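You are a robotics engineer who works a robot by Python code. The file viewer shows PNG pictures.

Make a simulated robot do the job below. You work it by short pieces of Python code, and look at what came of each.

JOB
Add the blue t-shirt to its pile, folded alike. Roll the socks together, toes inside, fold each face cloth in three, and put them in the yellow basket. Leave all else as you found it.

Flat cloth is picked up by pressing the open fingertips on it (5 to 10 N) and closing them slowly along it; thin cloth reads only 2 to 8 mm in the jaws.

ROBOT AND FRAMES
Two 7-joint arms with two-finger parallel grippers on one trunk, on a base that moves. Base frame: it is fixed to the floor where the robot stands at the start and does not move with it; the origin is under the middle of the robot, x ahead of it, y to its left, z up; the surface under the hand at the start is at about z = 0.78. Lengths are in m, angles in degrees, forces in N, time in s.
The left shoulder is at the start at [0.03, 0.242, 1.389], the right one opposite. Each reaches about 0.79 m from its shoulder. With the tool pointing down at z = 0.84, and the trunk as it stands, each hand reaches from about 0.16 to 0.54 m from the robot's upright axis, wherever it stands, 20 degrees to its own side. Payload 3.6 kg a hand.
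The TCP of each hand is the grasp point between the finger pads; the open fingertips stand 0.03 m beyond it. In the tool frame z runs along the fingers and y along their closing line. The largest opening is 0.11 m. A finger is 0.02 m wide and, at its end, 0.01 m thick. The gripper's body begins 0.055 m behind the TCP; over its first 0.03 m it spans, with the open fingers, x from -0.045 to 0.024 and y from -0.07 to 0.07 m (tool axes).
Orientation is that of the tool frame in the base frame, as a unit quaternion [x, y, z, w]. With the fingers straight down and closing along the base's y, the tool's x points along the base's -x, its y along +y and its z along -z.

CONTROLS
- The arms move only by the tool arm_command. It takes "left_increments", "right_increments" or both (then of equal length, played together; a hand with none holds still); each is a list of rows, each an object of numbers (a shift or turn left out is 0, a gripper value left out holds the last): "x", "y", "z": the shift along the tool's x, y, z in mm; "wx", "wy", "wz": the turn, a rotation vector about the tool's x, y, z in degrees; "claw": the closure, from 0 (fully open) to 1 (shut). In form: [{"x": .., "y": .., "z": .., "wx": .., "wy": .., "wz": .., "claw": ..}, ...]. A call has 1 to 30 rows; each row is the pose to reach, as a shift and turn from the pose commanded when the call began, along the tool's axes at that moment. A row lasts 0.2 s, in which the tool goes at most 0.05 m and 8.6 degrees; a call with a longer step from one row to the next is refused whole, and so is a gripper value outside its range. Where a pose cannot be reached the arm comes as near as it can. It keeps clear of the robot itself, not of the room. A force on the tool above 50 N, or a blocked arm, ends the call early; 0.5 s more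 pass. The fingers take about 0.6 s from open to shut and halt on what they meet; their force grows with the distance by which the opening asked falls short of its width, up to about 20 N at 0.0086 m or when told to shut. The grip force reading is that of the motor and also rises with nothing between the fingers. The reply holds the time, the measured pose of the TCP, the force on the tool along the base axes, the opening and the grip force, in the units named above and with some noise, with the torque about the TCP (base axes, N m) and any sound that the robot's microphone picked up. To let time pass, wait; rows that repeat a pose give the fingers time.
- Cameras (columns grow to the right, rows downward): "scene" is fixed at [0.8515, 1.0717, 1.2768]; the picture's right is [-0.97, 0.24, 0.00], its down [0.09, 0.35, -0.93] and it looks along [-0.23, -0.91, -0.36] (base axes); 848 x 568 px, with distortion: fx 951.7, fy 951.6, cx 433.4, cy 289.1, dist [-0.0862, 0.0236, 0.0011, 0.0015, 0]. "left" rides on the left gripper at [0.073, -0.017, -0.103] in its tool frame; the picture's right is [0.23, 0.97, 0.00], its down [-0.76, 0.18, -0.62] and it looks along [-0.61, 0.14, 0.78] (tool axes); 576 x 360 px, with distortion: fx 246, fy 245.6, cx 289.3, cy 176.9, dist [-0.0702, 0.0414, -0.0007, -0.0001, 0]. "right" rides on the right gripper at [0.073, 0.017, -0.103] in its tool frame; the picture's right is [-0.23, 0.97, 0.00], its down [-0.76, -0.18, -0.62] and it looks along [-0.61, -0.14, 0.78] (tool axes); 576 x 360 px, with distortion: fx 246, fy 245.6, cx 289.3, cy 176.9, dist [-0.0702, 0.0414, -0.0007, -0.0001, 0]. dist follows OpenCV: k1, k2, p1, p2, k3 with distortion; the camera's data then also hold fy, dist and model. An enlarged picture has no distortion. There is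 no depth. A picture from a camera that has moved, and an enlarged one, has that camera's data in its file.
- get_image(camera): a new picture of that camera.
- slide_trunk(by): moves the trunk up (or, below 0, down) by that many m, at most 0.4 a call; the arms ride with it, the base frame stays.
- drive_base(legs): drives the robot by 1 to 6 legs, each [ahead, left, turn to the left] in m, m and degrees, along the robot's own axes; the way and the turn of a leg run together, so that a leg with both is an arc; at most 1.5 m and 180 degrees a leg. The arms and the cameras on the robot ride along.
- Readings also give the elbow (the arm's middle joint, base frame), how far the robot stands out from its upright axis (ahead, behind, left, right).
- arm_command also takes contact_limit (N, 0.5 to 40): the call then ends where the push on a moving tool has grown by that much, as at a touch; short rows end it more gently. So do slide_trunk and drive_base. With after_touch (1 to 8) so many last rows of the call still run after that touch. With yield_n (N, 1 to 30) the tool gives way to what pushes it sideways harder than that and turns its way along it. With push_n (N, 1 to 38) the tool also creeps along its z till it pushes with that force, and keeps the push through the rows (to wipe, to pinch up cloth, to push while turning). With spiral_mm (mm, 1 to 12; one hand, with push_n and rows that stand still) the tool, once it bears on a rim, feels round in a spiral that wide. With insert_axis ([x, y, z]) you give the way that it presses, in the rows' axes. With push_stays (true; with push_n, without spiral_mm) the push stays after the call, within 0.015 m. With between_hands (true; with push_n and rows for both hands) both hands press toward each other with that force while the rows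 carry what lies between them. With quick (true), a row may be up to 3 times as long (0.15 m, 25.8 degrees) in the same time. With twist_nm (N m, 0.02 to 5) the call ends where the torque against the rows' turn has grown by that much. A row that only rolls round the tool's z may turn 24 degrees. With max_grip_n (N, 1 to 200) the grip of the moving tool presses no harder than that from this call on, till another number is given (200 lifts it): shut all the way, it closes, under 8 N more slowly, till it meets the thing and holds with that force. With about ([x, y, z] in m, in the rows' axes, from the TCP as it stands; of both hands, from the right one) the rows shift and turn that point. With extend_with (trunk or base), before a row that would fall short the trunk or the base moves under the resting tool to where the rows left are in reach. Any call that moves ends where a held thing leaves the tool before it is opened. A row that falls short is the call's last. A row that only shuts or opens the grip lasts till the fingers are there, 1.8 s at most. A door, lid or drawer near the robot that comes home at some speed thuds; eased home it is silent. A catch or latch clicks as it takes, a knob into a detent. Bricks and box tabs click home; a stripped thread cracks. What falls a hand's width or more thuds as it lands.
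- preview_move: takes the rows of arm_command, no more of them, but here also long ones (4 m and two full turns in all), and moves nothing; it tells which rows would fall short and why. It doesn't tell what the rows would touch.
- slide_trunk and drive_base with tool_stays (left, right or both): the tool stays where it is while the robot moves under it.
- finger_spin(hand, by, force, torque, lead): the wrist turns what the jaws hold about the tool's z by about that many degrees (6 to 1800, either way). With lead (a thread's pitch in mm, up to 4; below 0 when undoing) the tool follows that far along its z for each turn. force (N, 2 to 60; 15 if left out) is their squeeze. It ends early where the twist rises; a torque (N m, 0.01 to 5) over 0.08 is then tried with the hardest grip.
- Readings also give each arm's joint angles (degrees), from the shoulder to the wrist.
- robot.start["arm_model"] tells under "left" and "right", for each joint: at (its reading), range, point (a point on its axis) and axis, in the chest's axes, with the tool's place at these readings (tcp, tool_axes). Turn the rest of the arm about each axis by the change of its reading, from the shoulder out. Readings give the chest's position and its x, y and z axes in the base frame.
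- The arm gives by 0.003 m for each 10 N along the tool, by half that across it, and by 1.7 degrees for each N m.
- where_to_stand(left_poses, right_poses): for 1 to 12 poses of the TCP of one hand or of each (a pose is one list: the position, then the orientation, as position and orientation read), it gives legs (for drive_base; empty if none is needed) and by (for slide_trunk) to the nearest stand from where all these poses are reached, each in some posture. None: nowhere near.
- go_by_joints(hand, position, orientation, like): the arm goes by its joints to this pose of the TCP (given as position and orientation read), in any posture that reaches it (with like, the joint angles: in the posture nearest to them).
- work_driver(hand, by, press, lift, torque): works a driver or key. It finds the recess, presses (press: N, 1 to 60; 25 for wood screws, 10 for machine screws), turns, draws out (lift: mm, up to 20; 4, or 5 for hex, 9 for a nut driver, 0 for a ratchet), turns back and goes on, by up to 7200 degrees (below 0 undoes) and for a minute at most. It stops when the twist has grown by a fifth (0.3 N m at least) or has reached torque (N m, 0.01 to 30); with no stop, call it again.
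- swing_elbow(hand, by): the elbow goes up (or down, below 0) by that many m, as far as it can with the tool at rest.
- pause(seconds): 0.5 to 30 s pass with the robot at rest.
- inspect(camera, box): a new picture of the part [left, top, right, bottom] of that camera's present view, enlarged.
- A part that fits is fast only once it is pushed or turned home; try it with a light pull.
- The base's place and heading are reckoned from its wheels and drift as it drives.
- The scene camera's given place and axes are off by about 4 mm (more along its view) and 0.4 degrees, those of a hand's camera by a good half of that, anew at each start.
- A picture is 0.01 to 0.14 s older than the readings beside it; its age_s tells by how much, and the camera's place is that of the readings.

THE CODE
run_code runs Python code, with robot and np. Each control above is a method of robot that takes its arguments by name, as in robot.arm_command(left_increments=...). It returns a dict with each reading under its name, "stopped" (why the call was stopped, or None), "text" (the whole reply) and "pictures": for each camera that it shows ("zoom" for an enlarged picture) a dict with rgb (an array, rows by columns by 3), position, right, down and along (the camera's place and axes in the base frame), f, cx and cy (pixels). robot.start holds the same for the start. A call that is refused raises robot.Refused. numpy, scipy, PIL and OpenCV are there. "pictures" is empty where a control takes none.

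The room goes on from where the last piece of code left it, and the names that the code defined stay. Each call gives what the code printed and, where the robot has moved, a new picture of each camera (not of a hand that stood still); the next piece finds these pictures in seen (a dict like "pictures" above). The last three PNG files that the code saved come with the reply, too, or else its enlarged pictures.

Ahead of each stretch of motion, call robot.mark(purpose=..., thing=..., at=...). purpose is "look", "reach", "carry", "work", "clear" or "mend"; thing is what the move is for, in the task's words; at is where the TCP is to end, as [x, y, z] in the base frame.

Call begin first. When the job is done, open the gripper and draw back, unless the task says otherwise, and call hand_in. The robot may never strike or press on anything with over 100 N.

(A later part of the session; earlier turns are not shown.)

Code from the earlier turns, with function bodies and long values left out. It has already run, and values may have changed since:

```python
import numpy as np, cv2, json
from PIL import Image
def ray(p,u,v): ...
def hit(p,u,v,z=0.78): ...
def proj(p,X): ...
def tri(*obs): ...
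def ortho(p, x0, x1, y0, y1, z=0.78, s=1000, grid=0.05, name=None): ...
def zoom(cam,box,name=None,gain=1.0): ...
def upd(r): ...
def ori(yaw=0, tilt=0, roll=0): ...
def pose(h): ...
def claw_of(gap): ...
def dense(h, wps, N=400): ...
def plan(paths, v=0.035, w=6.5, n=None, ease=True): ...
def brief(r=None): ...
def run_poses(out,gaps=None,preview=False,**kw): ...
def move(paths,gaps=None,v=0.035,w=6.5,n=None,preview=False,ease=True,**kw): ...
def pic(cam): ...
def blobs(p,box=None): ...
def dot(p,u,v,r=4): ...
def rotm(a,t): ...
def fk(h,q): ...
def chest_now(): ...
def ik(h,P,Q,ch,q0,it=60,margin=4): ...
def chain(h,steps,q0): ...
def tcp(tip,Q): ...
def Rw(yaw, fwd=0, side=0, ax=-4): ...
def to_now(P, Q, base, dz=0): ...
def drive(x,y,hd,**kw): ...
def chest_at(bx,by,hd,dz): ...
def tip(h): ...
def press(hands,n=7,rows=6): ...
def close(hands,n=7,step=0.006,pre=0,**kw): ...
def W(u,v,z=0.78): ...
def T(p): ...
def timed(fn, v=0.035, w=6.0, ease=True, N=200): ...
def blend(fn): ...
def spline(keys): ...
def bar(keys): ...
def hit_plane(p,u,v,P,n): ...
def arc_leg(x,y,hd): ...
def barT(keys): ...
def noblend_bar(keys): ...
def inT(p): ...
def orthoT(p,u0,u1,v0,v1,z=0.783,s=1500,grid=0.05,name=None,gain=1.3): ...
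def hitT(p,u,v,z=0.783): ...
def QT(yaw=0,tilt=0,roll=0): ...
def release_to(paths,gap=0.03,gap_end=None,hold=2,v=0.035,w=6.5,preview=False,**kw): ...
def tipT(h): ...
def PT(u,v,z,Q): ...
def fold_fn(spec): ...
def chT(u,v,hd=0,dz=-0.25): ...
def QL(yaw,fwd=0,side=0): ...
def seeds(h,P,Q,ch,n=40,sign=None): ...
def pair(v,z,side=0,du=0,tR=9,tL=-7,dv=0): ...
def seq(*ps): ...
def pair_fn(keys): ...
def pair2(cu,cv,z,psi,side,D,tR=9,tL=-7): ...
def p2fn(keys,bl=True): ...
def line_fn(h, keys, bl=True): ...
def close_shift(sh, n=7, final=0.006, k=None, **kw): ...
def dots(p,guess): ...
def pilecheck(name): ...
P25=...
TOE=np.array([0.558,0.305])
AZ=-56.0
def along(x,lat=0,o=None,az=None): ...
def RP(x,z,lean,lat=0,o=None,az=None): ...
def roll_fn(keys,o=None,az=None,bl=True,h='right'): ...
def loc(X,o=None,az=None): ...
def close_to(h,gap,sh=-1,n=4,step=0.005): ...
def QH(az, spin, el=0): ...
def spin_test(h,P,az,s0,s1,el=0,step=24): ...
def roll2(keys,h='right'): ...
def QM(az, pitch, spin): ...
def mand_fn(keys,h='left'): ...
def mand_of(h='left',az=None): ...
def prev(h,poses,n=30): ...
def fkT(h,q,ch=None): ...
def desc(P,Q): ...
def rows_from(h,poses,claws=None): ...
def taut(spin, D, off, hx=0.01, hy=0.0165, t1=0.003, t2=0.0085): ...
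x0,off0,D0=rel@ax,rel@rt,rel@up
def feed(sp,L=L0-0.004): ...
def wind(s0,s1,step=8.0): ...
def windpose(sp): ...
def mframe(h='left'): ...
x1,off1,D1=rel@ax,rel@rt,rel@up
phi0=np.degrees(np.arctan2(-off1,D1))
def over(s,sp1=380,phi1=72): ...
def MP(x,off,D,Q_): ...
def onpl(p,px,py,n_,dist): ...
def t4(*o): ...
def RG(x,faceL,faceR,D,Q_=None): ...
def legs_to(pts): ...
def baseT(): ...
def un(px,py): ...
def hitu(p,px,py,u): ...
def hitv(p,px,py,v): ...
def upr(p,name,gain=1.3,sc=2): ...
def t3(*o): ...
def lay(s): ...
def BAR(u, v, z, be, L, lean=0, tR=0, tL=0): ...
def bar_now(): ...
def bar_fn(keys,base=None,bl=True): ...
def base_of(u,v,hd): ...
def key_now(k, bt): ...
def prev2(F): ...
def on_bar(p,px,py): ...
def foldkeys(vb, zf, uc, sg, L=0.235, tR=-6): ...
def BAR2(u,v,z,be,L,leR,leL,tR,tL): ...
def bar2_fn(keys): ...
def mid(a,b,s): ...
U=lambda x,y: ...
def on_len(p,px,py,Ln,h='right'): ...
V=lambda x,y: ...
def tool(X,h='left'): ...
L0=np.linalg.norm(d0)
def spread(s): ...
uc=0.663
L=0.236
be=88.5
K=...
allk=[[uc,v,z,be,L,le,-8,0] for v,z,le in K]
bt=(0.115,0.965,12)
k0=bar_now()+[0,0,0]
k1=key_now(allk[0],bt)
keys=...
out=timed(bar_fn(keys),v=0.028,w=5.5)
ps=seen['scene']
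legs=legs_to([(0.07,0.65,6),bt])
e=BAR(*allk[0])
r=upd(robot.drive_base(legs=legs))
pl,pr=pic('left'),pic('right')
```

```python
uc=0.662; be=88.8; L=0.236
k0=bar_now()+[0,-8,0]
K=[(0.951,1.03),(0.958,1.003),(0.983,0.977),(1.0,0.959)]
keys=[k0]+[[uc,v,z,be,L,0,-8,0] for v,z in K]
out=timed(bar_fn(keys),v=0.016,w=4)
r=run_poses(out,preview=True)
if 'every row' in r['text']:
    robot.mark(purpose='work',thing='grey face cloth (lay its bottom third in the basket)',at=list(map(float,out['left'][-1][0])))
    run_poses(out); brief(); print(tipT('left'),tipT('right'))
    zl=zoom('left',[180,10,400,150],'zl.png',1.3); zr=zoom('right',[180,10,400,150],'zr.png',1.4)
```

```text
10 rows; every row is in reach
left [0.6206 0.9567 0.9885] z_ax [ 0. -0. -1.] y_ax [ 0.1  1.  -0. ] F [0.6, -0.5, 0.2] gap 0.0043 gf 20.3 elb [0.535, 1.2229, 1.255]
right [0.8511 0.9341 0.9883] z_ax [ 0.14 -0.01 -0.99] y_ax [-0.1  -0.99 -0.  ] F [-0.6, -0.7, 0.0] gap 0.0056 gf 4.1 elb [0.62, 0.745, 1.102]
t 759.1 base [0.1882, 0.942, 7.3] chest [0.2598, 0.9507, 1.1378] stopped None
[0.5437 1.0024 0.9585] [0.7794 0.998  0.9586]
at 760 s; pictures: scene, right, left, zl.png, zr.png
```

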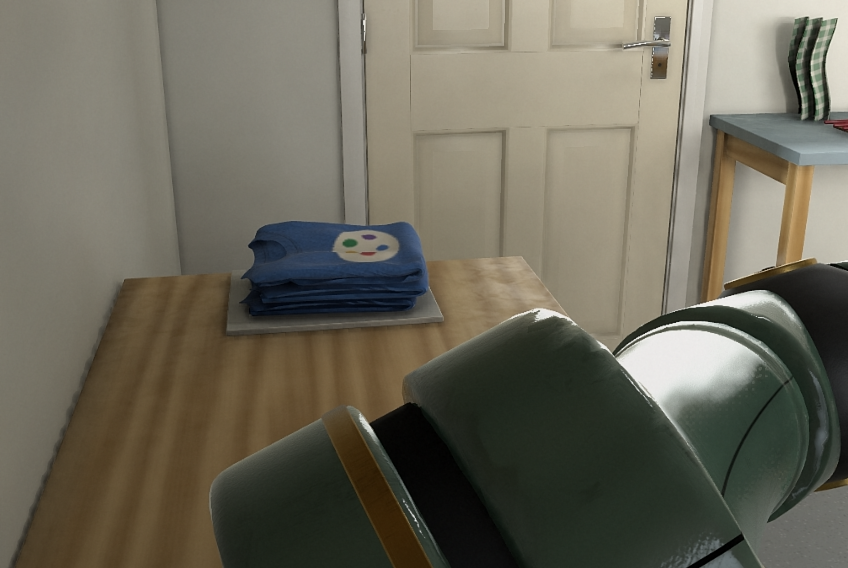

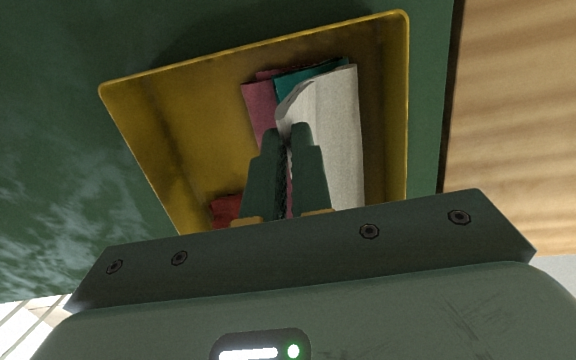

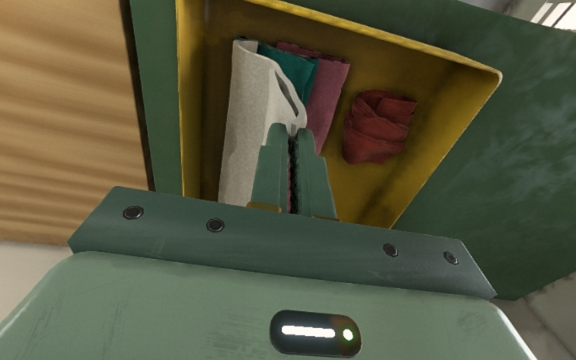

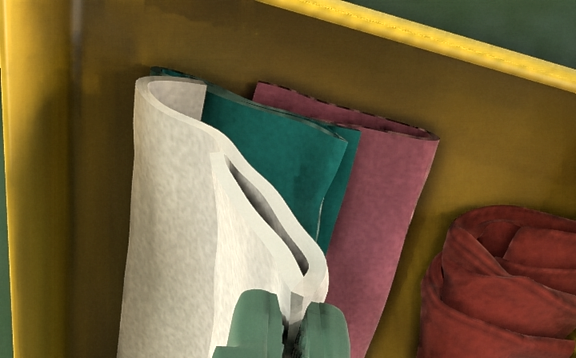

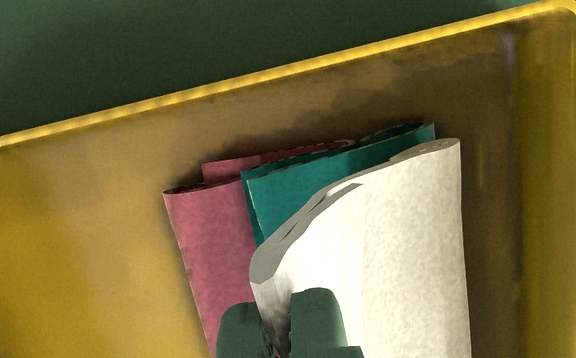

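```python
k0=bar_now()+[0,-8,0]
K=[(0.975,1.0),(0.942,1.02),(0.921,1.005),(0.926,0.989),(0.962,0.986),(0.992,0.975),(1.008,0.958)]
keys=[k0]+[[uc,v,z,be,L,0,-8,0] for v,z in K]
out=timed(bar_fn(keys),v=0.014,w=4)
r=run_poses(out,preview=True)
if 'every row' in r['text']:
    robot.mark(purpose='mend',thing='grey face cloth (set its bottom edge down anew)',at=list(map(float,out['left'][-1][0])))
    run_poses(out); brief(); print(tipT('left'),tipT('right'))
    zl=zoom('left',[180,10,400,150],'zl.png',1.3); zr=zoom('right',[180,10,400,150],'zr.png',1.4)
```

```text
19 rows; every row is in reach
left [0.6225 0.9647 0.9886] z_ax [-0.01  0.   -1.  ] y_ax [ 0.1   0.99 -0.  ] F [0.5, -0.6, 0.0] gap 0.0043 gf 20.3 elb [0.535, 1.23, 1.2539]
right [0.852  0.9417 0.9878] z_ax [ 0.14 -0.02 -0.99] y_ax [-0.09 -1.    0.  ] F [-0.2, -0.6, -0.3] gap 0.0056 gf 4.1 elb [0.6191, 0.7551, 1.104]
t 765.2 base [0.1882, 0.942, 7.3] chest [0.2599, 0.9507, 1.1378] stopped None
[0.5447 1.0106 0.9586] [0.7797 1.0055 0.9581]
at 765 s; pictures: scene, right, left, zl.png, zr.png
```

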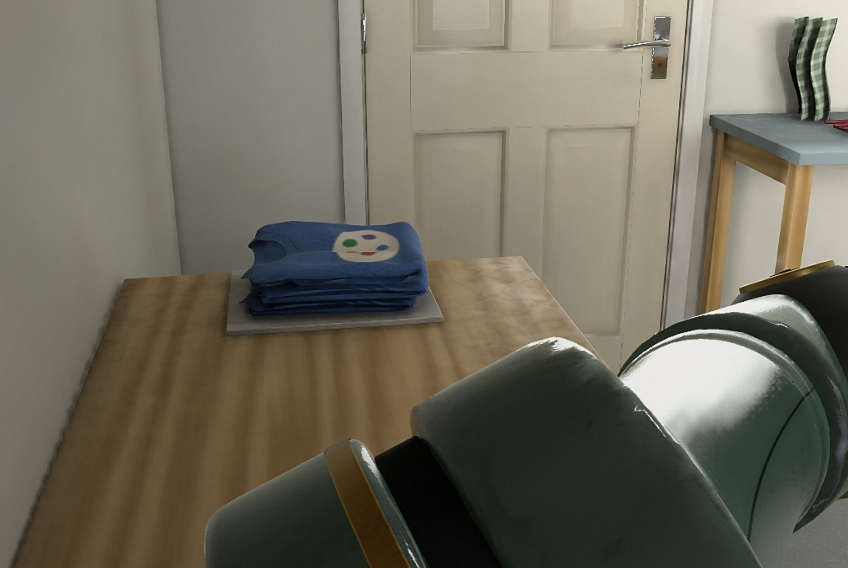

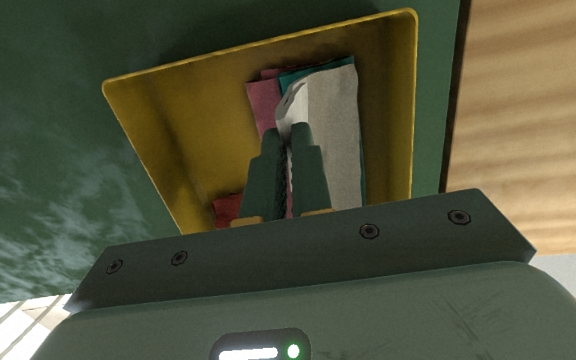

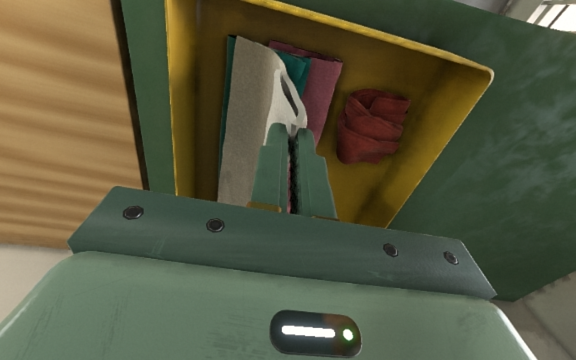

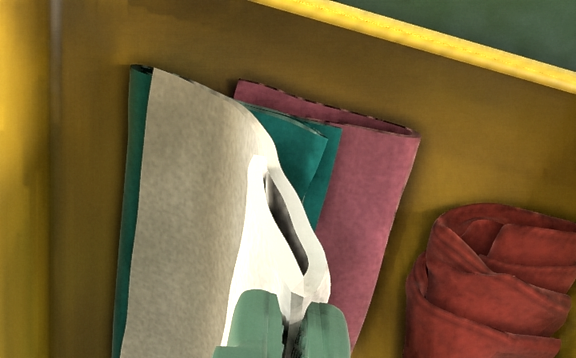

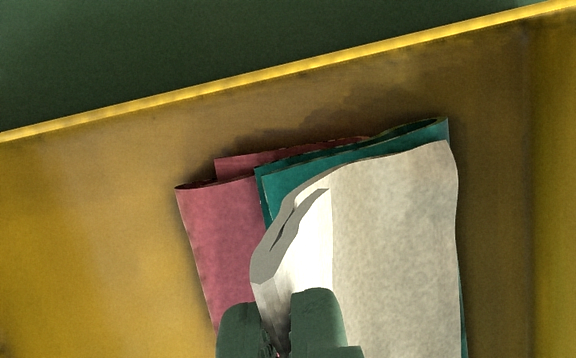

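```python
for nm,p,px in [('bottom near',zl,(152,69)),('bottom near2',zl,(122,340)),('bottom far',zr,(447,141)),('bottom far2',zr,(459,200)),('bottom far3',zr,(462,340))]:
    print(nm,[list(map(float,hitT(p,*px,z).round(3))) for z in (0.805,0.815)])
```

```text
bottom near [[0.524, 0.95, 0.805], [0.522, 0.951, 0.815]]
bottom near2 [[0.655, 0.943, 0.805], [0.649, 0.945, 0.815]]
bottom far [[0.79, 0.935, 0.805], [0.792, 0.937, 0.815]]
bottom far2 [[0.764, 0.932, 0.805], [0.767, 0.934, 0.815]]
bottom far3 [[0.695, 0.938, 0.805], [0.7, 0.94, 0.815]]
at 765 s; pictures: none, as the robot has not moved
```

```python
k0=bar_now()+[0,-8,0]; be=88.0
K=[(1.029,0.932),(1.038,0.908)]
keys=[k0]+[[uc,v,z,be,L,0,-8,0] for v,z in K]
out=timed(bar_fn(keys),v=0.014,w=4)
r=run_poses(out,preview=True)
if 'every row' in r['text']:
    robot.mark(purpose='work',thing='grey face cloth (lay its bottom third in the basket)',at=list(map(float,out['left'][-1][0])))
    run_poses(out); brief(); print(tipT('left'),tipT('right'))
    zl=zoom('left',[150,10,370,150],'zl.png',1.3); zr=zoom('right',[210,20,430,160],'zr.png',1.4)
```

```text
7 rows; every row is in reach
left [0.6234 0.9966 0.9373] z_ax [ 0. -0. -1.] y_ax [0.11 0.99 0.  ] F [1.0, -0.4, 0.0] gap 0.0043 gf 20.0 elb [0.5411, 1.2571, 1.2252]
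right [0.8552 0.9694 0.9373] z_ax [ 0.14 -0.01 -0.99] y_ax [-0.11 -0.99 -0.  ] F [-0.2, -0.4, -0.1] gap 0.0056 gf 3.4 elb [0.611, 0.785, 1.0869]
t 767.2 base [0.1882, 0.942, 7.3] chest [0.2598, 0.9507, 1.1378] stopped None
[0.5434 1.0424 0.9073] [0.7806 1.0335 0.9076]
at 768 s; pictures: scene, right, left, zl.png, zr.png
```

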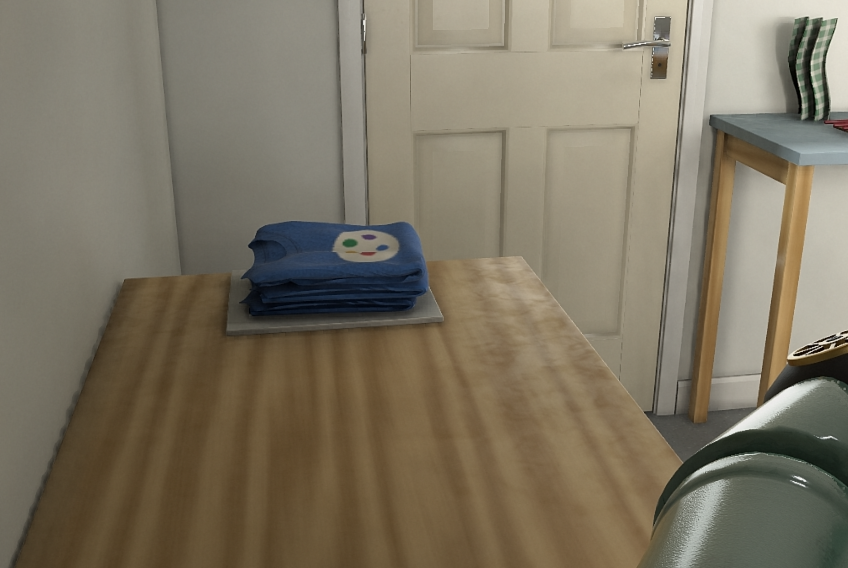

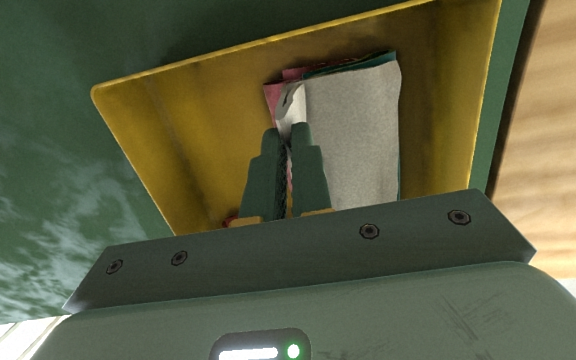

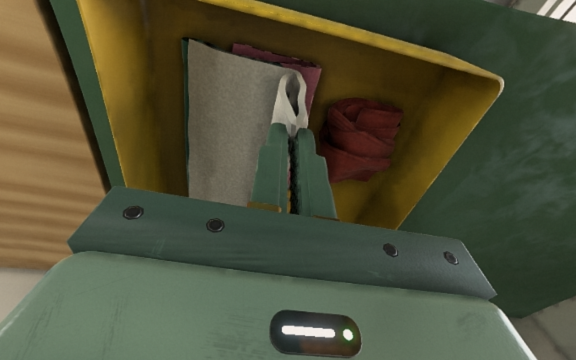

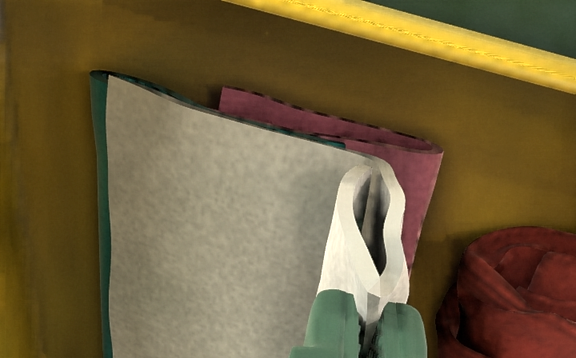

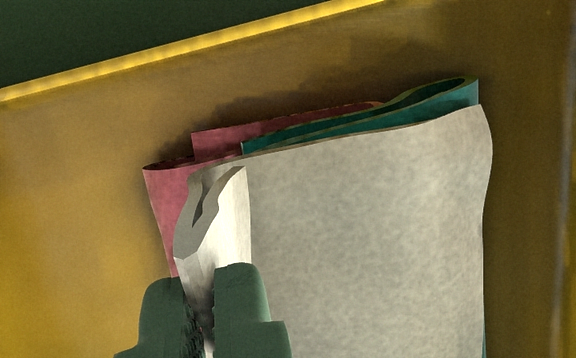

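```python
for nm,p,px in [('flap near',zl,(362,167)),('flap far',zr,(243,168)),('fold near',zl,(385,163)),('fold far',zr,(190,178)),('bottom near',zl,(108,75)),('bottom far',zr,(481,105))]:
    print(nm,[list(map(float,hitT(p,*px,z).round(3))) for z in (0.81,0.83)])
k0=bar_now()+[0,-8,0]
K=[(1.036,0.899,0,88),(1.022,0.895,3,88),(0.998,0.885,9,87.7),(0.974,0.864,14,87.4),(0.956,0.836,17,87.2)]
keys=[k0]+[[uc,v,z,b,L,le,-8,0] for v,z,le,b in K]
out=timed(bar_fn(keys),v=0.014,w=4)
r=run_poses(out,preview=True)
if 'every row' in r['text']:
    robot.mark(purpose='work',thing='grey face cloth (fold it over in three)',at=list(map(float,out['left'][-1][0])))
    run_poses(out); brief(); print(tipT('left'),tipT('right'))
    zl=zoom('left',[240,50,440,175],'zl.png',1.6); zr=zoom('right',[140,50,340,175],'zr.png',1.6)
```

```text
flap near [[0.535, 1.04, 0.81], [0.529, 1.038, 0.83]]
flap far [[0.792, 1.021, 0.81], [0.796, 1.021, 0.83]]
fold near [[0.532, 1.047, 0.81], [0.527, 1.046, 0.83]]
fold far [[0.794, 1.041, 0.81], [0.797, 1.039, 0.83]]
bottom near [[0.523, 0.951, 0.81], [0.518, 0.958, 0.83]]
bottom far [[0.791, 0.936, 0.81], [0.795, 0.943, 0.83]]
11 rows; every row is in reach
left [0.6171 0.9066 0.8656] z_ax [ 0.04  0.29 -0.96] y_ax [0.11 0.95 0.29] F [0.3, -0.1, 0.1] gap 0.0043 gf 19.7 elb [0.55, 1.1141, 1.1542]
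right [0.8465 0.8783 0.8651] z_ax [ 0.17  0.27 -0.95] y_ax [-0.09 -0.95 -0.28] F [0.0, -0.5, 0.5] gap 0.0056 gf 3.8 elb [0.587, 0.6529, 1.001]
t 770.1 base [0.1882, 0.942, 7.3] chest [0.26, 0.9505, 1.1376] stopped None
[0.5445 0.961  0.8369] [0.7795 0.9504 0.8367]
at 770 s; pictures: scene, right, left, zl.png, zr.png
```

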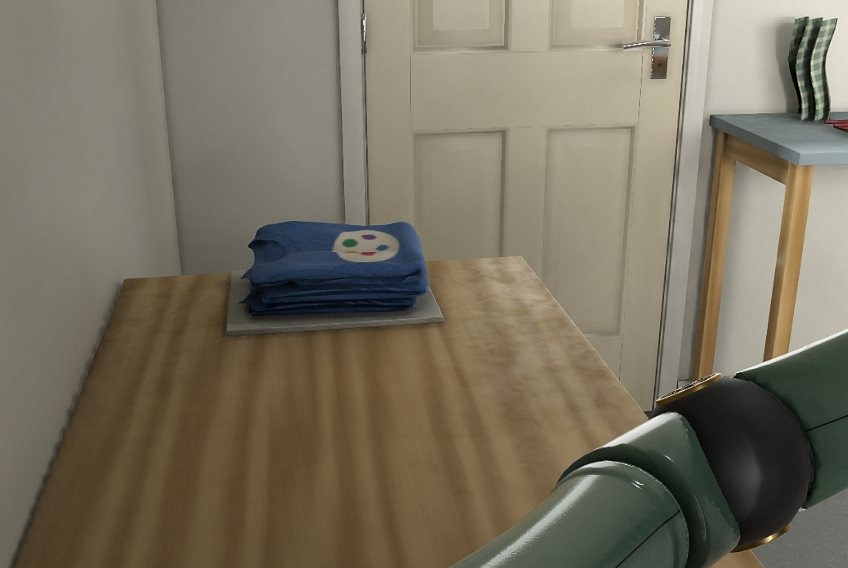

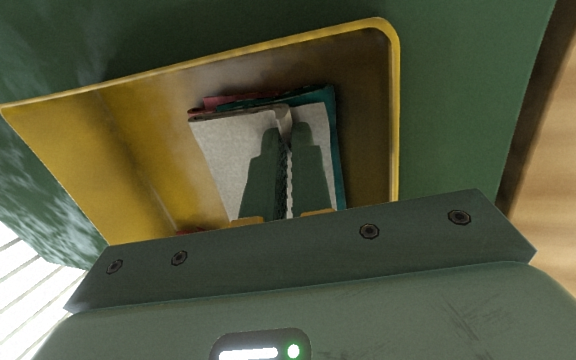

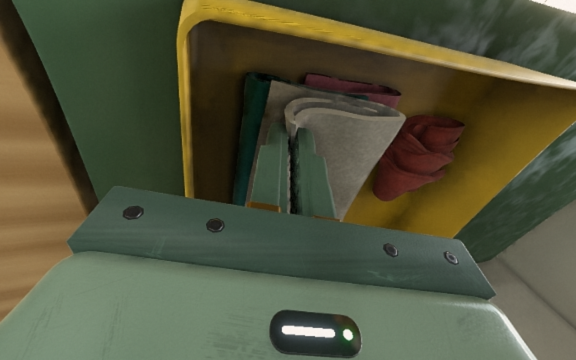

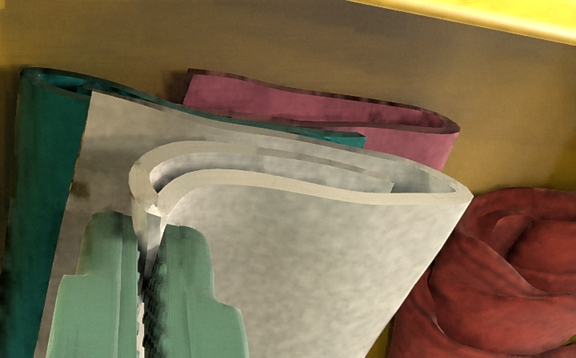

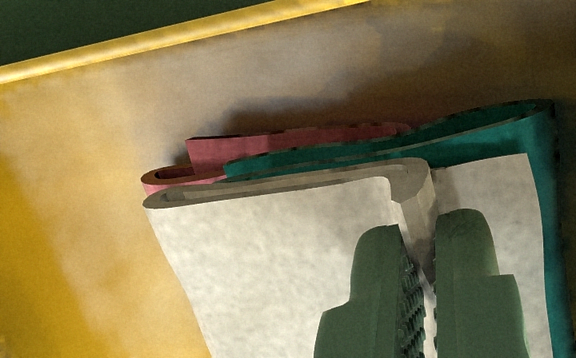

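```python
k1=BAR(uc,0.945,0.834,87.2,L,13,-8,0); k2=BAR(uc,0.944,0.868,87.2,L,7,-8,0); k3=BAR(uc-0.01,0.95,0.94,87.2,L+0.01,2,-8,3)
paths={'left':[k1['left'],k2['left'],k3['left'],PT(0.535,1.03,1.0,QT(-3,10,0))],
       'right':[k1['right'],k2['right'],k3['right'],PT(0.76,0.95,1.0,QT(172,-10,0))]}
r=release_to(paths,gap=0.026,gap_end=0.06,hold=2,v=0.025,w=4.5,preview=True)
if 'every row' in r['text']:
    robot.mark(purpose='clear',thing='grey face cloth (let go and draw back)',at=list(map(float,paths['left'][-1][0])))
    out=plan(paths,0.025,4.5); G={}
    for h in out:
        out[h]=[pose(h)]*2+out[h]
        G[h]=[0.026 if (p[2]<0.93) else min(0.07,0.026+(p[2]-0.93)*0.6) for p,q in out[h]]
    run_poses(out,G); brief()
    pl,pr=pic('left'),pic('right')
    orthoT(pl,0.45,0.88,0.86,1.24,0.83,s=1900,name='ol.png',gain=1.4,grid=0.02)
    orthoT(pr,0.45,0.88,0.86,1.24,0.83,s=1900,name='or.png',gain=1.4,grid=0.02)
```

```text
14 rows; every row is in reach
left [0.6093 0.9867 1.0292] z_ax [ 0.17 -0.02 -0.99] y_ax [ 0.13  0.99 -0.  ] F [0.0, -0.1, 0.1] gap 0.0694 gf 0.0 elb [0.528, 1.274, 1.2481]
right [0.8272 0.8886 1.0297] z_ax [ 0.17 -0.04 -0.99] y_ax [-0.22 -0.98 -0.  ] F [0.5, -0.8, -0.3] gap 0.0703 gf 0.0 elb [0.6209, 0.6839, 1.123]
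t 773.5 base [0.1882, 0.942, 7.3] chest [0.2596, 0.9511, 1.1381] stopped None
at 774 s; pictures: scene, right, left, ol.png, or.png
```

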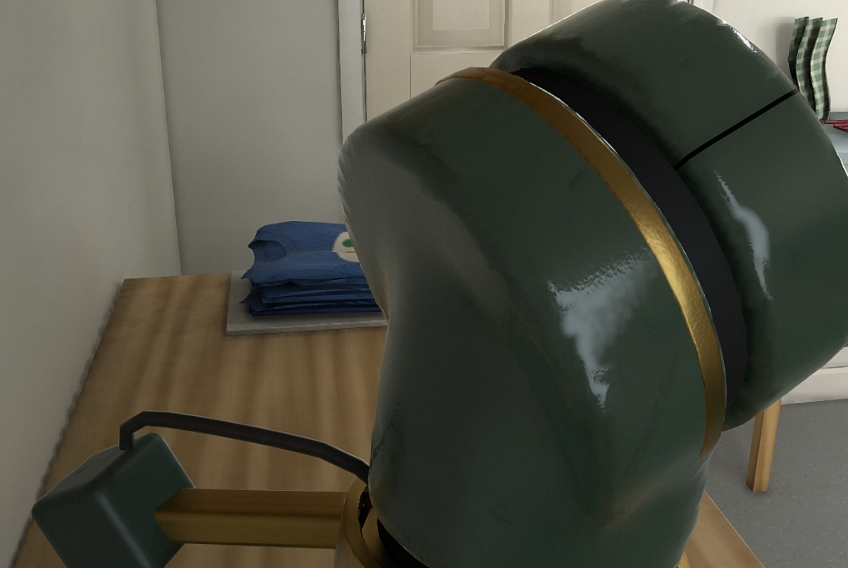

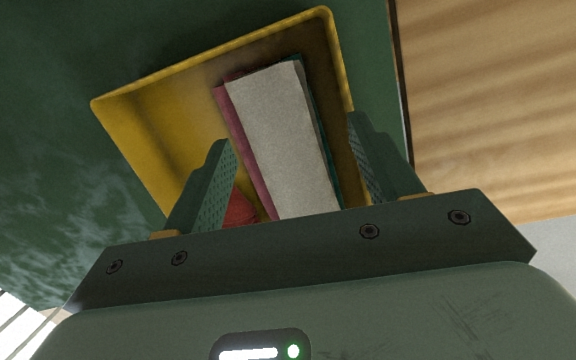

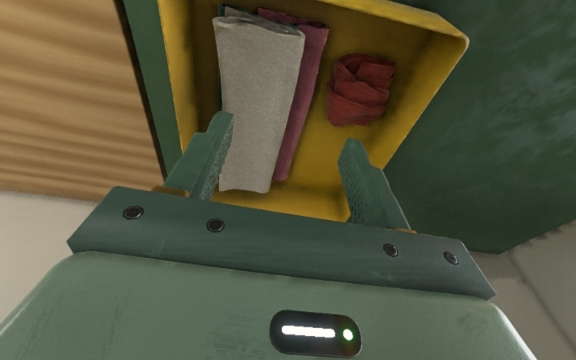

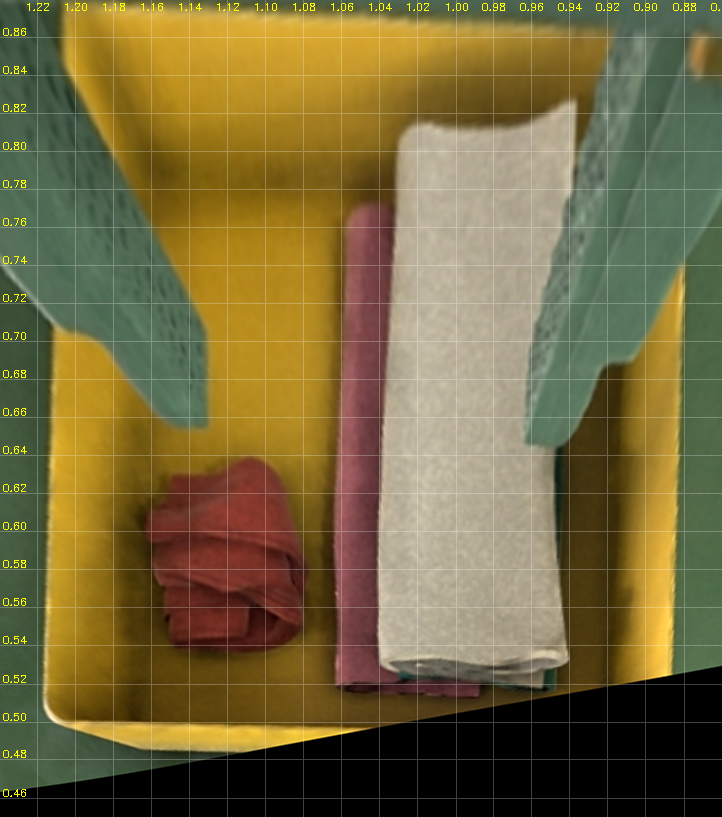

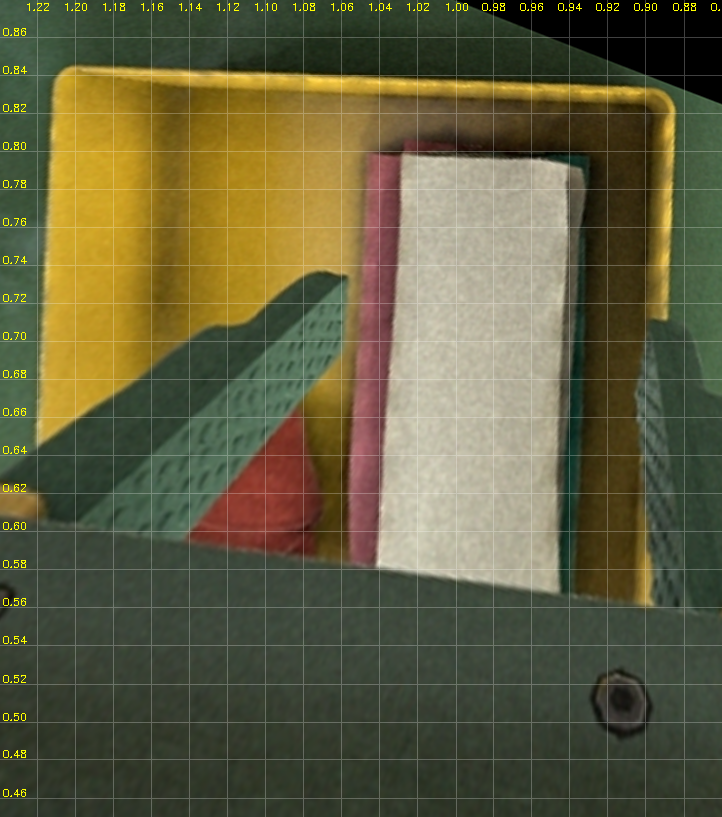

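```python
zoom('left',[200,0,340,80],'z1.png',1.5); zoom('left',[305,35,425,140],'z2.png',2.2); zoom('right',[195,35,335,125],'z3.png',1.5)
```

```text
at 774 s; pictures: z1.png, z2.png, z3.png
```

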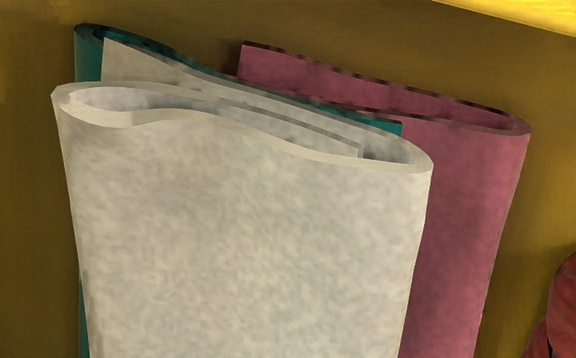

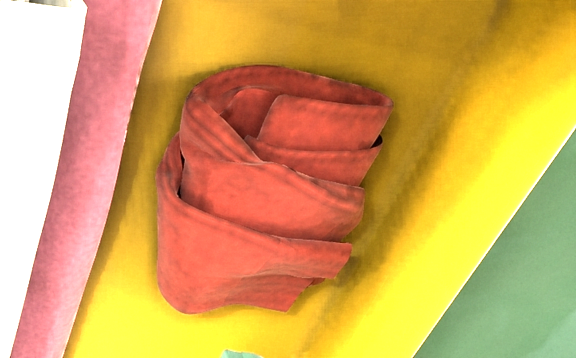

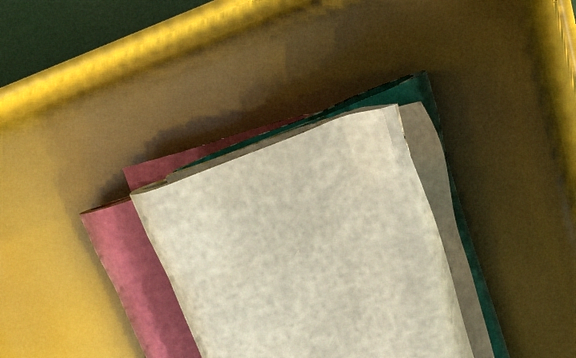

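```python
z=zoom('left',[318,45,414,105],None); im=np.clip((z['rgb']/255.)**0.8*2.2*255,0,255).astype(np.uint8); Image.fromarray(im).resize((1152,716),Image.LANCZOS).save('z1.png')
z=zoom('left',[318,80,414,140],None); im=np.clip((z['rgb']/255.)**0.8*2.2*255,0,255).astype(np.uint8); Image.fromarray(im).resize((1152,716),Image.LANCZOS).save('z2.png')
z=zoom('right',[190,170,286,235],None); im=np.clip((z['rgb']/255.)**0.8*2.0*255,0,255).astype(np.uint8); Image.fromarray(im).save('z3.png')
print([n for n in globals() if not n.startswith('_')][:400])
```

```text
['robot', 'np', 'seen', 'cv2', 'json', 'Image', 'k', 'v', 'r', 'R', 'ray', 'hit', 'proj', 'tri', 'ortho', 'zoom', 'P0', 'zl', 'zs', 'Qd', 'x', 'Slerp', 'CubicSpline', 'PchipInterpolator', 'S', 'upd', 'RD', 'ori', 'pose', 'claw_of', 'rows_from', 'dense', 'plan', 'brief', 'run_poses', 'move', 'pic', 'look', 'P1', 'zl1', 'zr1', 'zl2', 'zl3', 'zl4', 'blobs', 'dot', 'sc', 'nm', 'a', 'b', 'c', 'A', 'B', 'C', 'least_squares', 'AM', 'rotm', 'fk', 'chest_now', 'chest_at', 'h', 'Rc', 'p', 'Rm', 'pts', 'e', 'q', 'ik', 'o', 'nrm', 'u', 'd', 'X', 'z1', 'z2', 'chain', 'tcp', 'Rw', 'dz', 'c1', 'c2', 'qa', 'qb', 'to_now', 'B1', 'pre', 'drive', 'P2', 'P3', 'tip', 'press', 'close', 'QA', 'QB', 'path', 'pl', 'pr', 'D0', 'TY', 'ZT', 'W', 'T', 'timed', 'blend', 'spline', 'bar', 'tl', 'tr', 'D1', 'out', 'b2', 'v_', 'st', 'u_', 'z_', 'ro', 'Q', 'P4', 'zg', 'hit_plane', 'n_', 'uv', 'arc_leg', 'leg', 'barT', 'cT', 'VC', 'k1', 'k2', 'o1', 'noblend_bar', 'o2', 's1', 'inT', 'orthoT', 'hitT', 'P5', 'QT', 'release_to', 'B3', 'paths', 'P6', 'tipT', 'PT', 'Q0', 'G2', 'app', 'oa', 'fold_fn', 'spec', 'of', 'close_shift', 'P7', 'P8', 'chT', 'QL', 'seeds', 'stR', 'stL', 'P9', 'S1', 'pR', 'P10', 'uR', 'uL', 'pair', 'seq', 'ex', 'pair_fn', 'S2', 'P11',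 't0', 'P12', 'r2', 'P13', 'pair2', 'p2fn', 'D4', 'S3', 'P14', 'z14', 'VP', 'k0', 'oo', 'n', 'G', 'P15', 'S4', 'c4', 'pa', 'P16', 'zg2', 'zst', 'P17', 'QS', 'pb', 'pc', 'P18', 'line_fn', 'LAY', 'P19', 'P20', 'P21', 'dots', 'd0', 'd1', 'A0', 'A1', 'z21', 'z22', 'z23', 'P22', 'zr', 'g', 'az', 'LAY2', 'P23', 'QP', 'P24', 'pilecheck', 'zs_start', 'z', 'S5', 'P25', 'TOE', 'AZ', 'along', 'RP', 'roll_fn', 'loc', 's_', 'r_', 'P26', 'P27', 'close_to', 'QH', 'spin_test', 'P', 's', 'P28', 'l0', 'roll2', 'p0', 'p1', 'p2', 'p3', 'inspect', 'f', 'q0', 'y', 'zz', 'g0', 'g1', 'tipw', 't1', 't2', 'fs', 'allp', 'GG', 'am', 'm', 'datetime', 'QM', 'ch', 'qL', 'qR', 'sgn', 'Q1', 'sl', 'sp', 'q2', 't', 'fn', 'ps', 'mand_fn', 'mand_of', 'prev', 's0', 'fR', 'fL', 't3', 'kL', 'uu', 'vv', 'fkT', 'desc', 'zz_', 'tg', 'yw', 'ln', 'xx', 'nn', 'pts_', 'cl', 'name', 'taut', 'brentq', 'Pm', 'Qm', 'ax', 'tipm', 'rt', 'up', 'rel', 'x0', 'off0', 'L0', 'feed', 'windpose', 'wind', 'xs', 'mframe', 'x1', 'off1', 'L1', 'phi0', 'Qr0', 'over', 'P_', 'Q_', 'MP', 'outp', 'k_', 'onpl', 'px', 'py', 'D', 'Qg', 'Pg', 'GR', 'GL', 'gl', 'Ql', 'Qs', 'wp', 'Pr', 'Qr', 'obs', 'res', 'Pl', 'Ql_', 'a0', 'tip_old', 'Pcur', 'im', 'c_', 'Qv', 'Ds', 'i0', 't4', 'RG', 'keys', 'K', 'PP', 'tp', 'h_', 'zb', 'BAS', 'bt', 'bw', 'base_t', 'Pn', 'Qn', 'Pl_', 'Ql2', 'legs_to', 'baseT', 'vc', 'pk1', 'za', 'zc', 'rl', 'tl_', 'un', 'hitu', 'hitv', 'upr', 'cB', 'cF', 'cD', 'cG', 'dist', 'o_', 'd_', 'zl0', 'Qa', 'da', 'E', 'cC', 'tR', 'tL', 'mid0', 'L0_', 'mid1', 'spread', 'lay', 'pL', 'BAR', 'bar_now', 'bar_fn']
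at 774 s; pictures: z1.png, z2.png, z3.png
```

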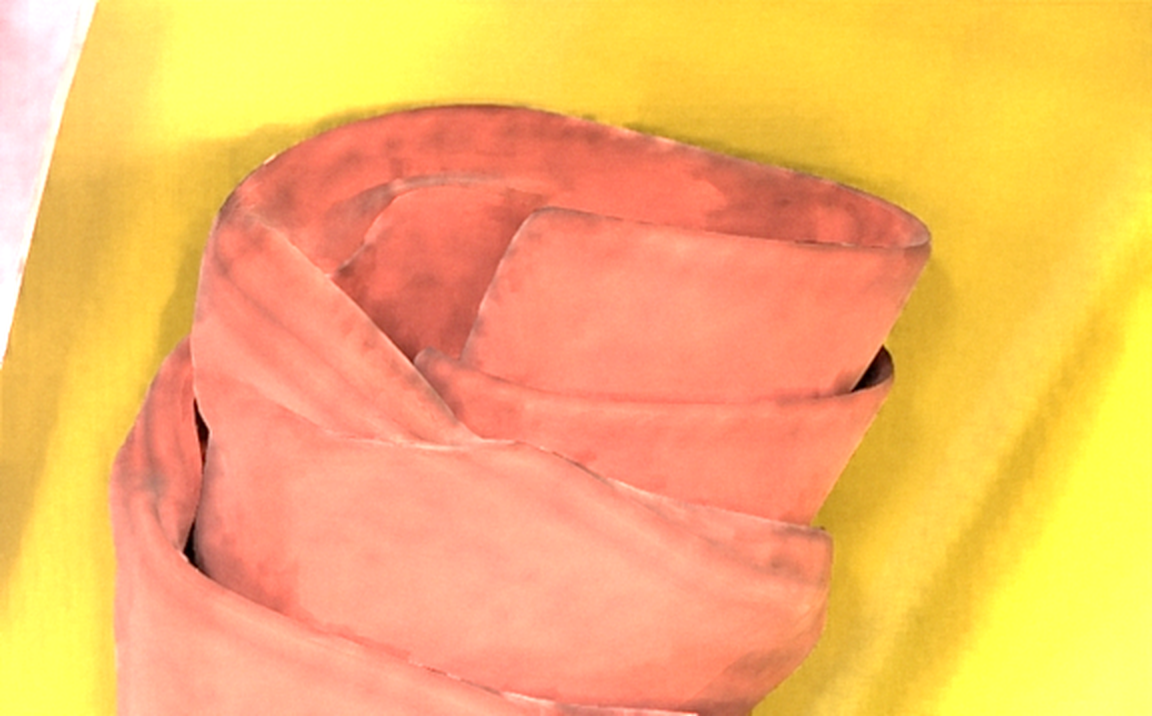

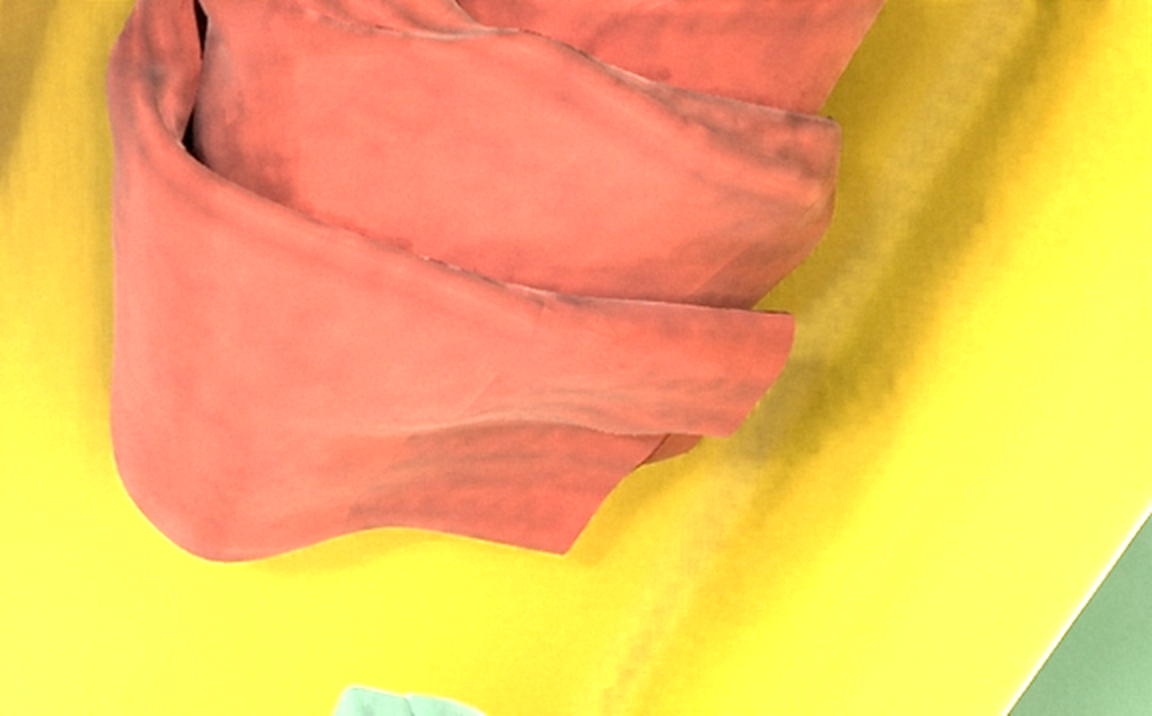

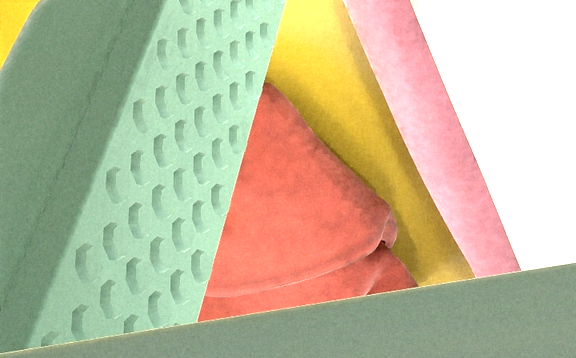

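```python
print(TOE,AZ)
print(L0,x0,off0,x1,off1,phi0)
for n in ['P24','P25','P26','P27','P28']:
    o=globals()[n]; print(n,type(o),list(o.keys())[:6] if isinstance(o,dict) else '')
try:
    orthoT(P25['scene'],0.38,0.95,0.0,0.6,0.785,s=1300,name='a.png',gain=1.6)
except Exception as e: print(e)
```

```text
[0.558 0.305] -56.0
0.22135116444467134 -0.002970656167047255 0.014016005045257837 0.020765078609302216 0.014946382806029817 -6.953240952445783
P24 <class 'dict'> ['right', 'scene']
P25 <class 'dict'> ['left', 'right', 'scene']
P26 <class 'dict'> ['right', 'scene']
P27 <class 'dict'> ['right', 'scene']
P28 <class 'dict'> ['right', 'scene']
at 774 s; pictures: a.png
```

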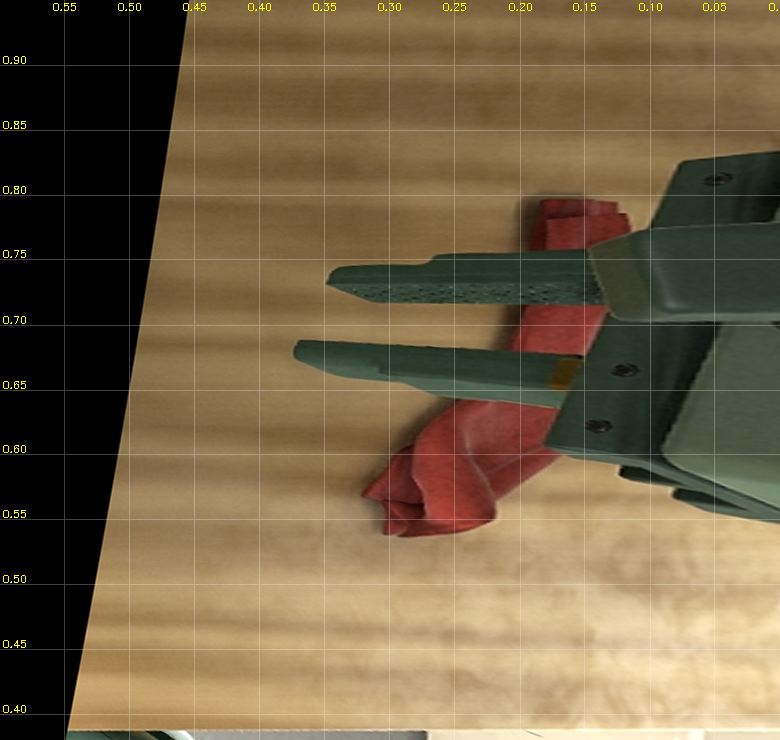

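```python
paths={'left':[PT(0.45,1.17,1.03,QT(-12,18,0))],'right':[PT(0.57,0.79,1.04,QT(115,16,0))]}
r=move(paths,{'left':0.09,'right':0.09},v=0.03,w=5.5,preview=True)
if 'every row' in r['text']:
    robot.mark(purpose='clear',thing='yellow basket (hands clear)',at=list(map(float,paths['right'][0][0])))
    move(paths,{'left':0.09,'right':0.09},v=0.03,w=5.5); brief()
    zoom('scene',[200,190,470,350],'zs.png',1.6)
```

```text
14 rows; every row is in reach
left [0.5319 1.133  1.0585] z_ax [ 0.3  -0.08 -0.95] y_ax [0.29 0.96 0.01] F [0.0, -0.4, 0.2] gap 0.0905 gf 0.0 elb [0.4192, 1.4329, 1.24]
right [0.6319 0.7346 1.0684] z_ax [-0.09  0.26 -0.96] y_ax [-0.94 -0.35 -0.01] F [0.0, -1.0, -0.1] gap 0.0903 gf 0.1 elb [0.4931, 0.46, 1.1579]
t 776.7 base [0.1882, 0.942, 7.3] chest [0.2595, 0.9507, 1.1379] stopped None
at 777 s; pictures: scene, right, left, zs.png
```

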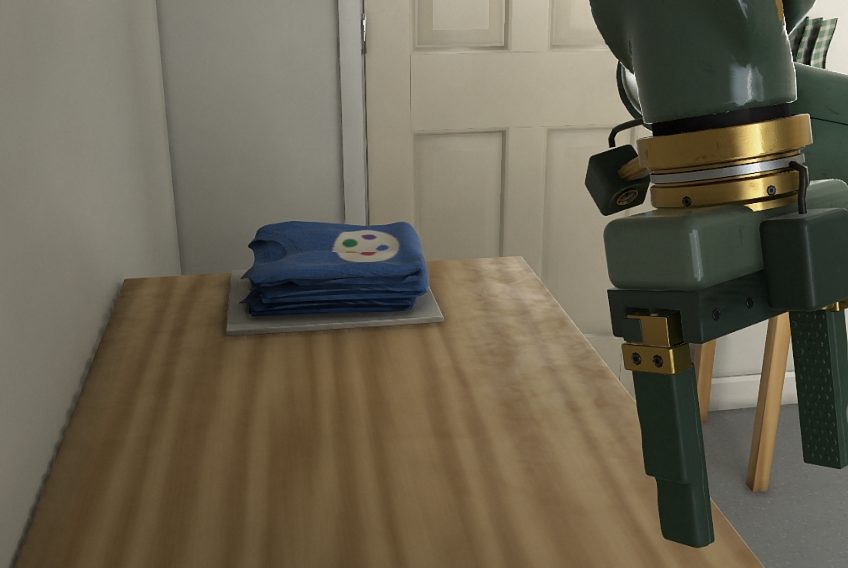

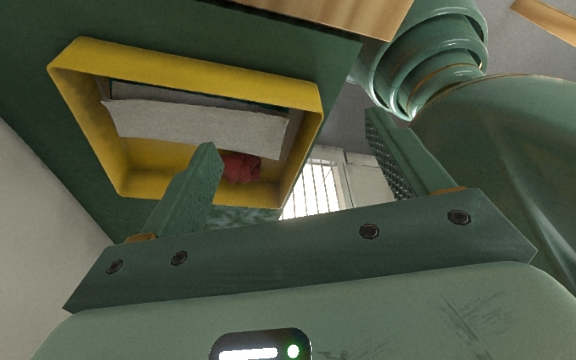

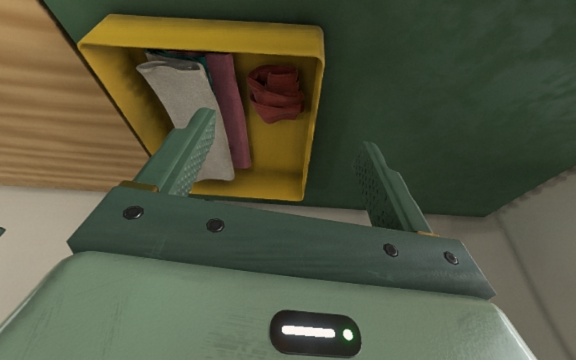

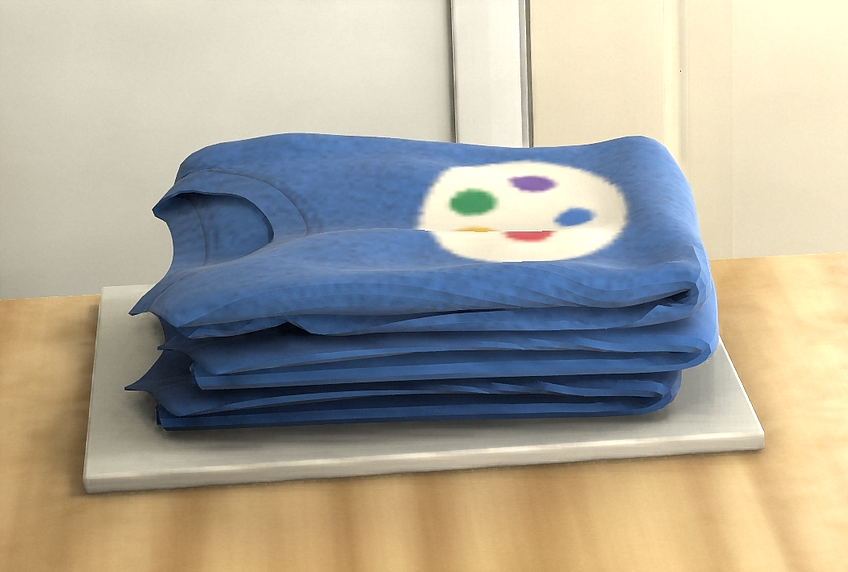

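Request:
hand_in()

```text
Handed in.
```

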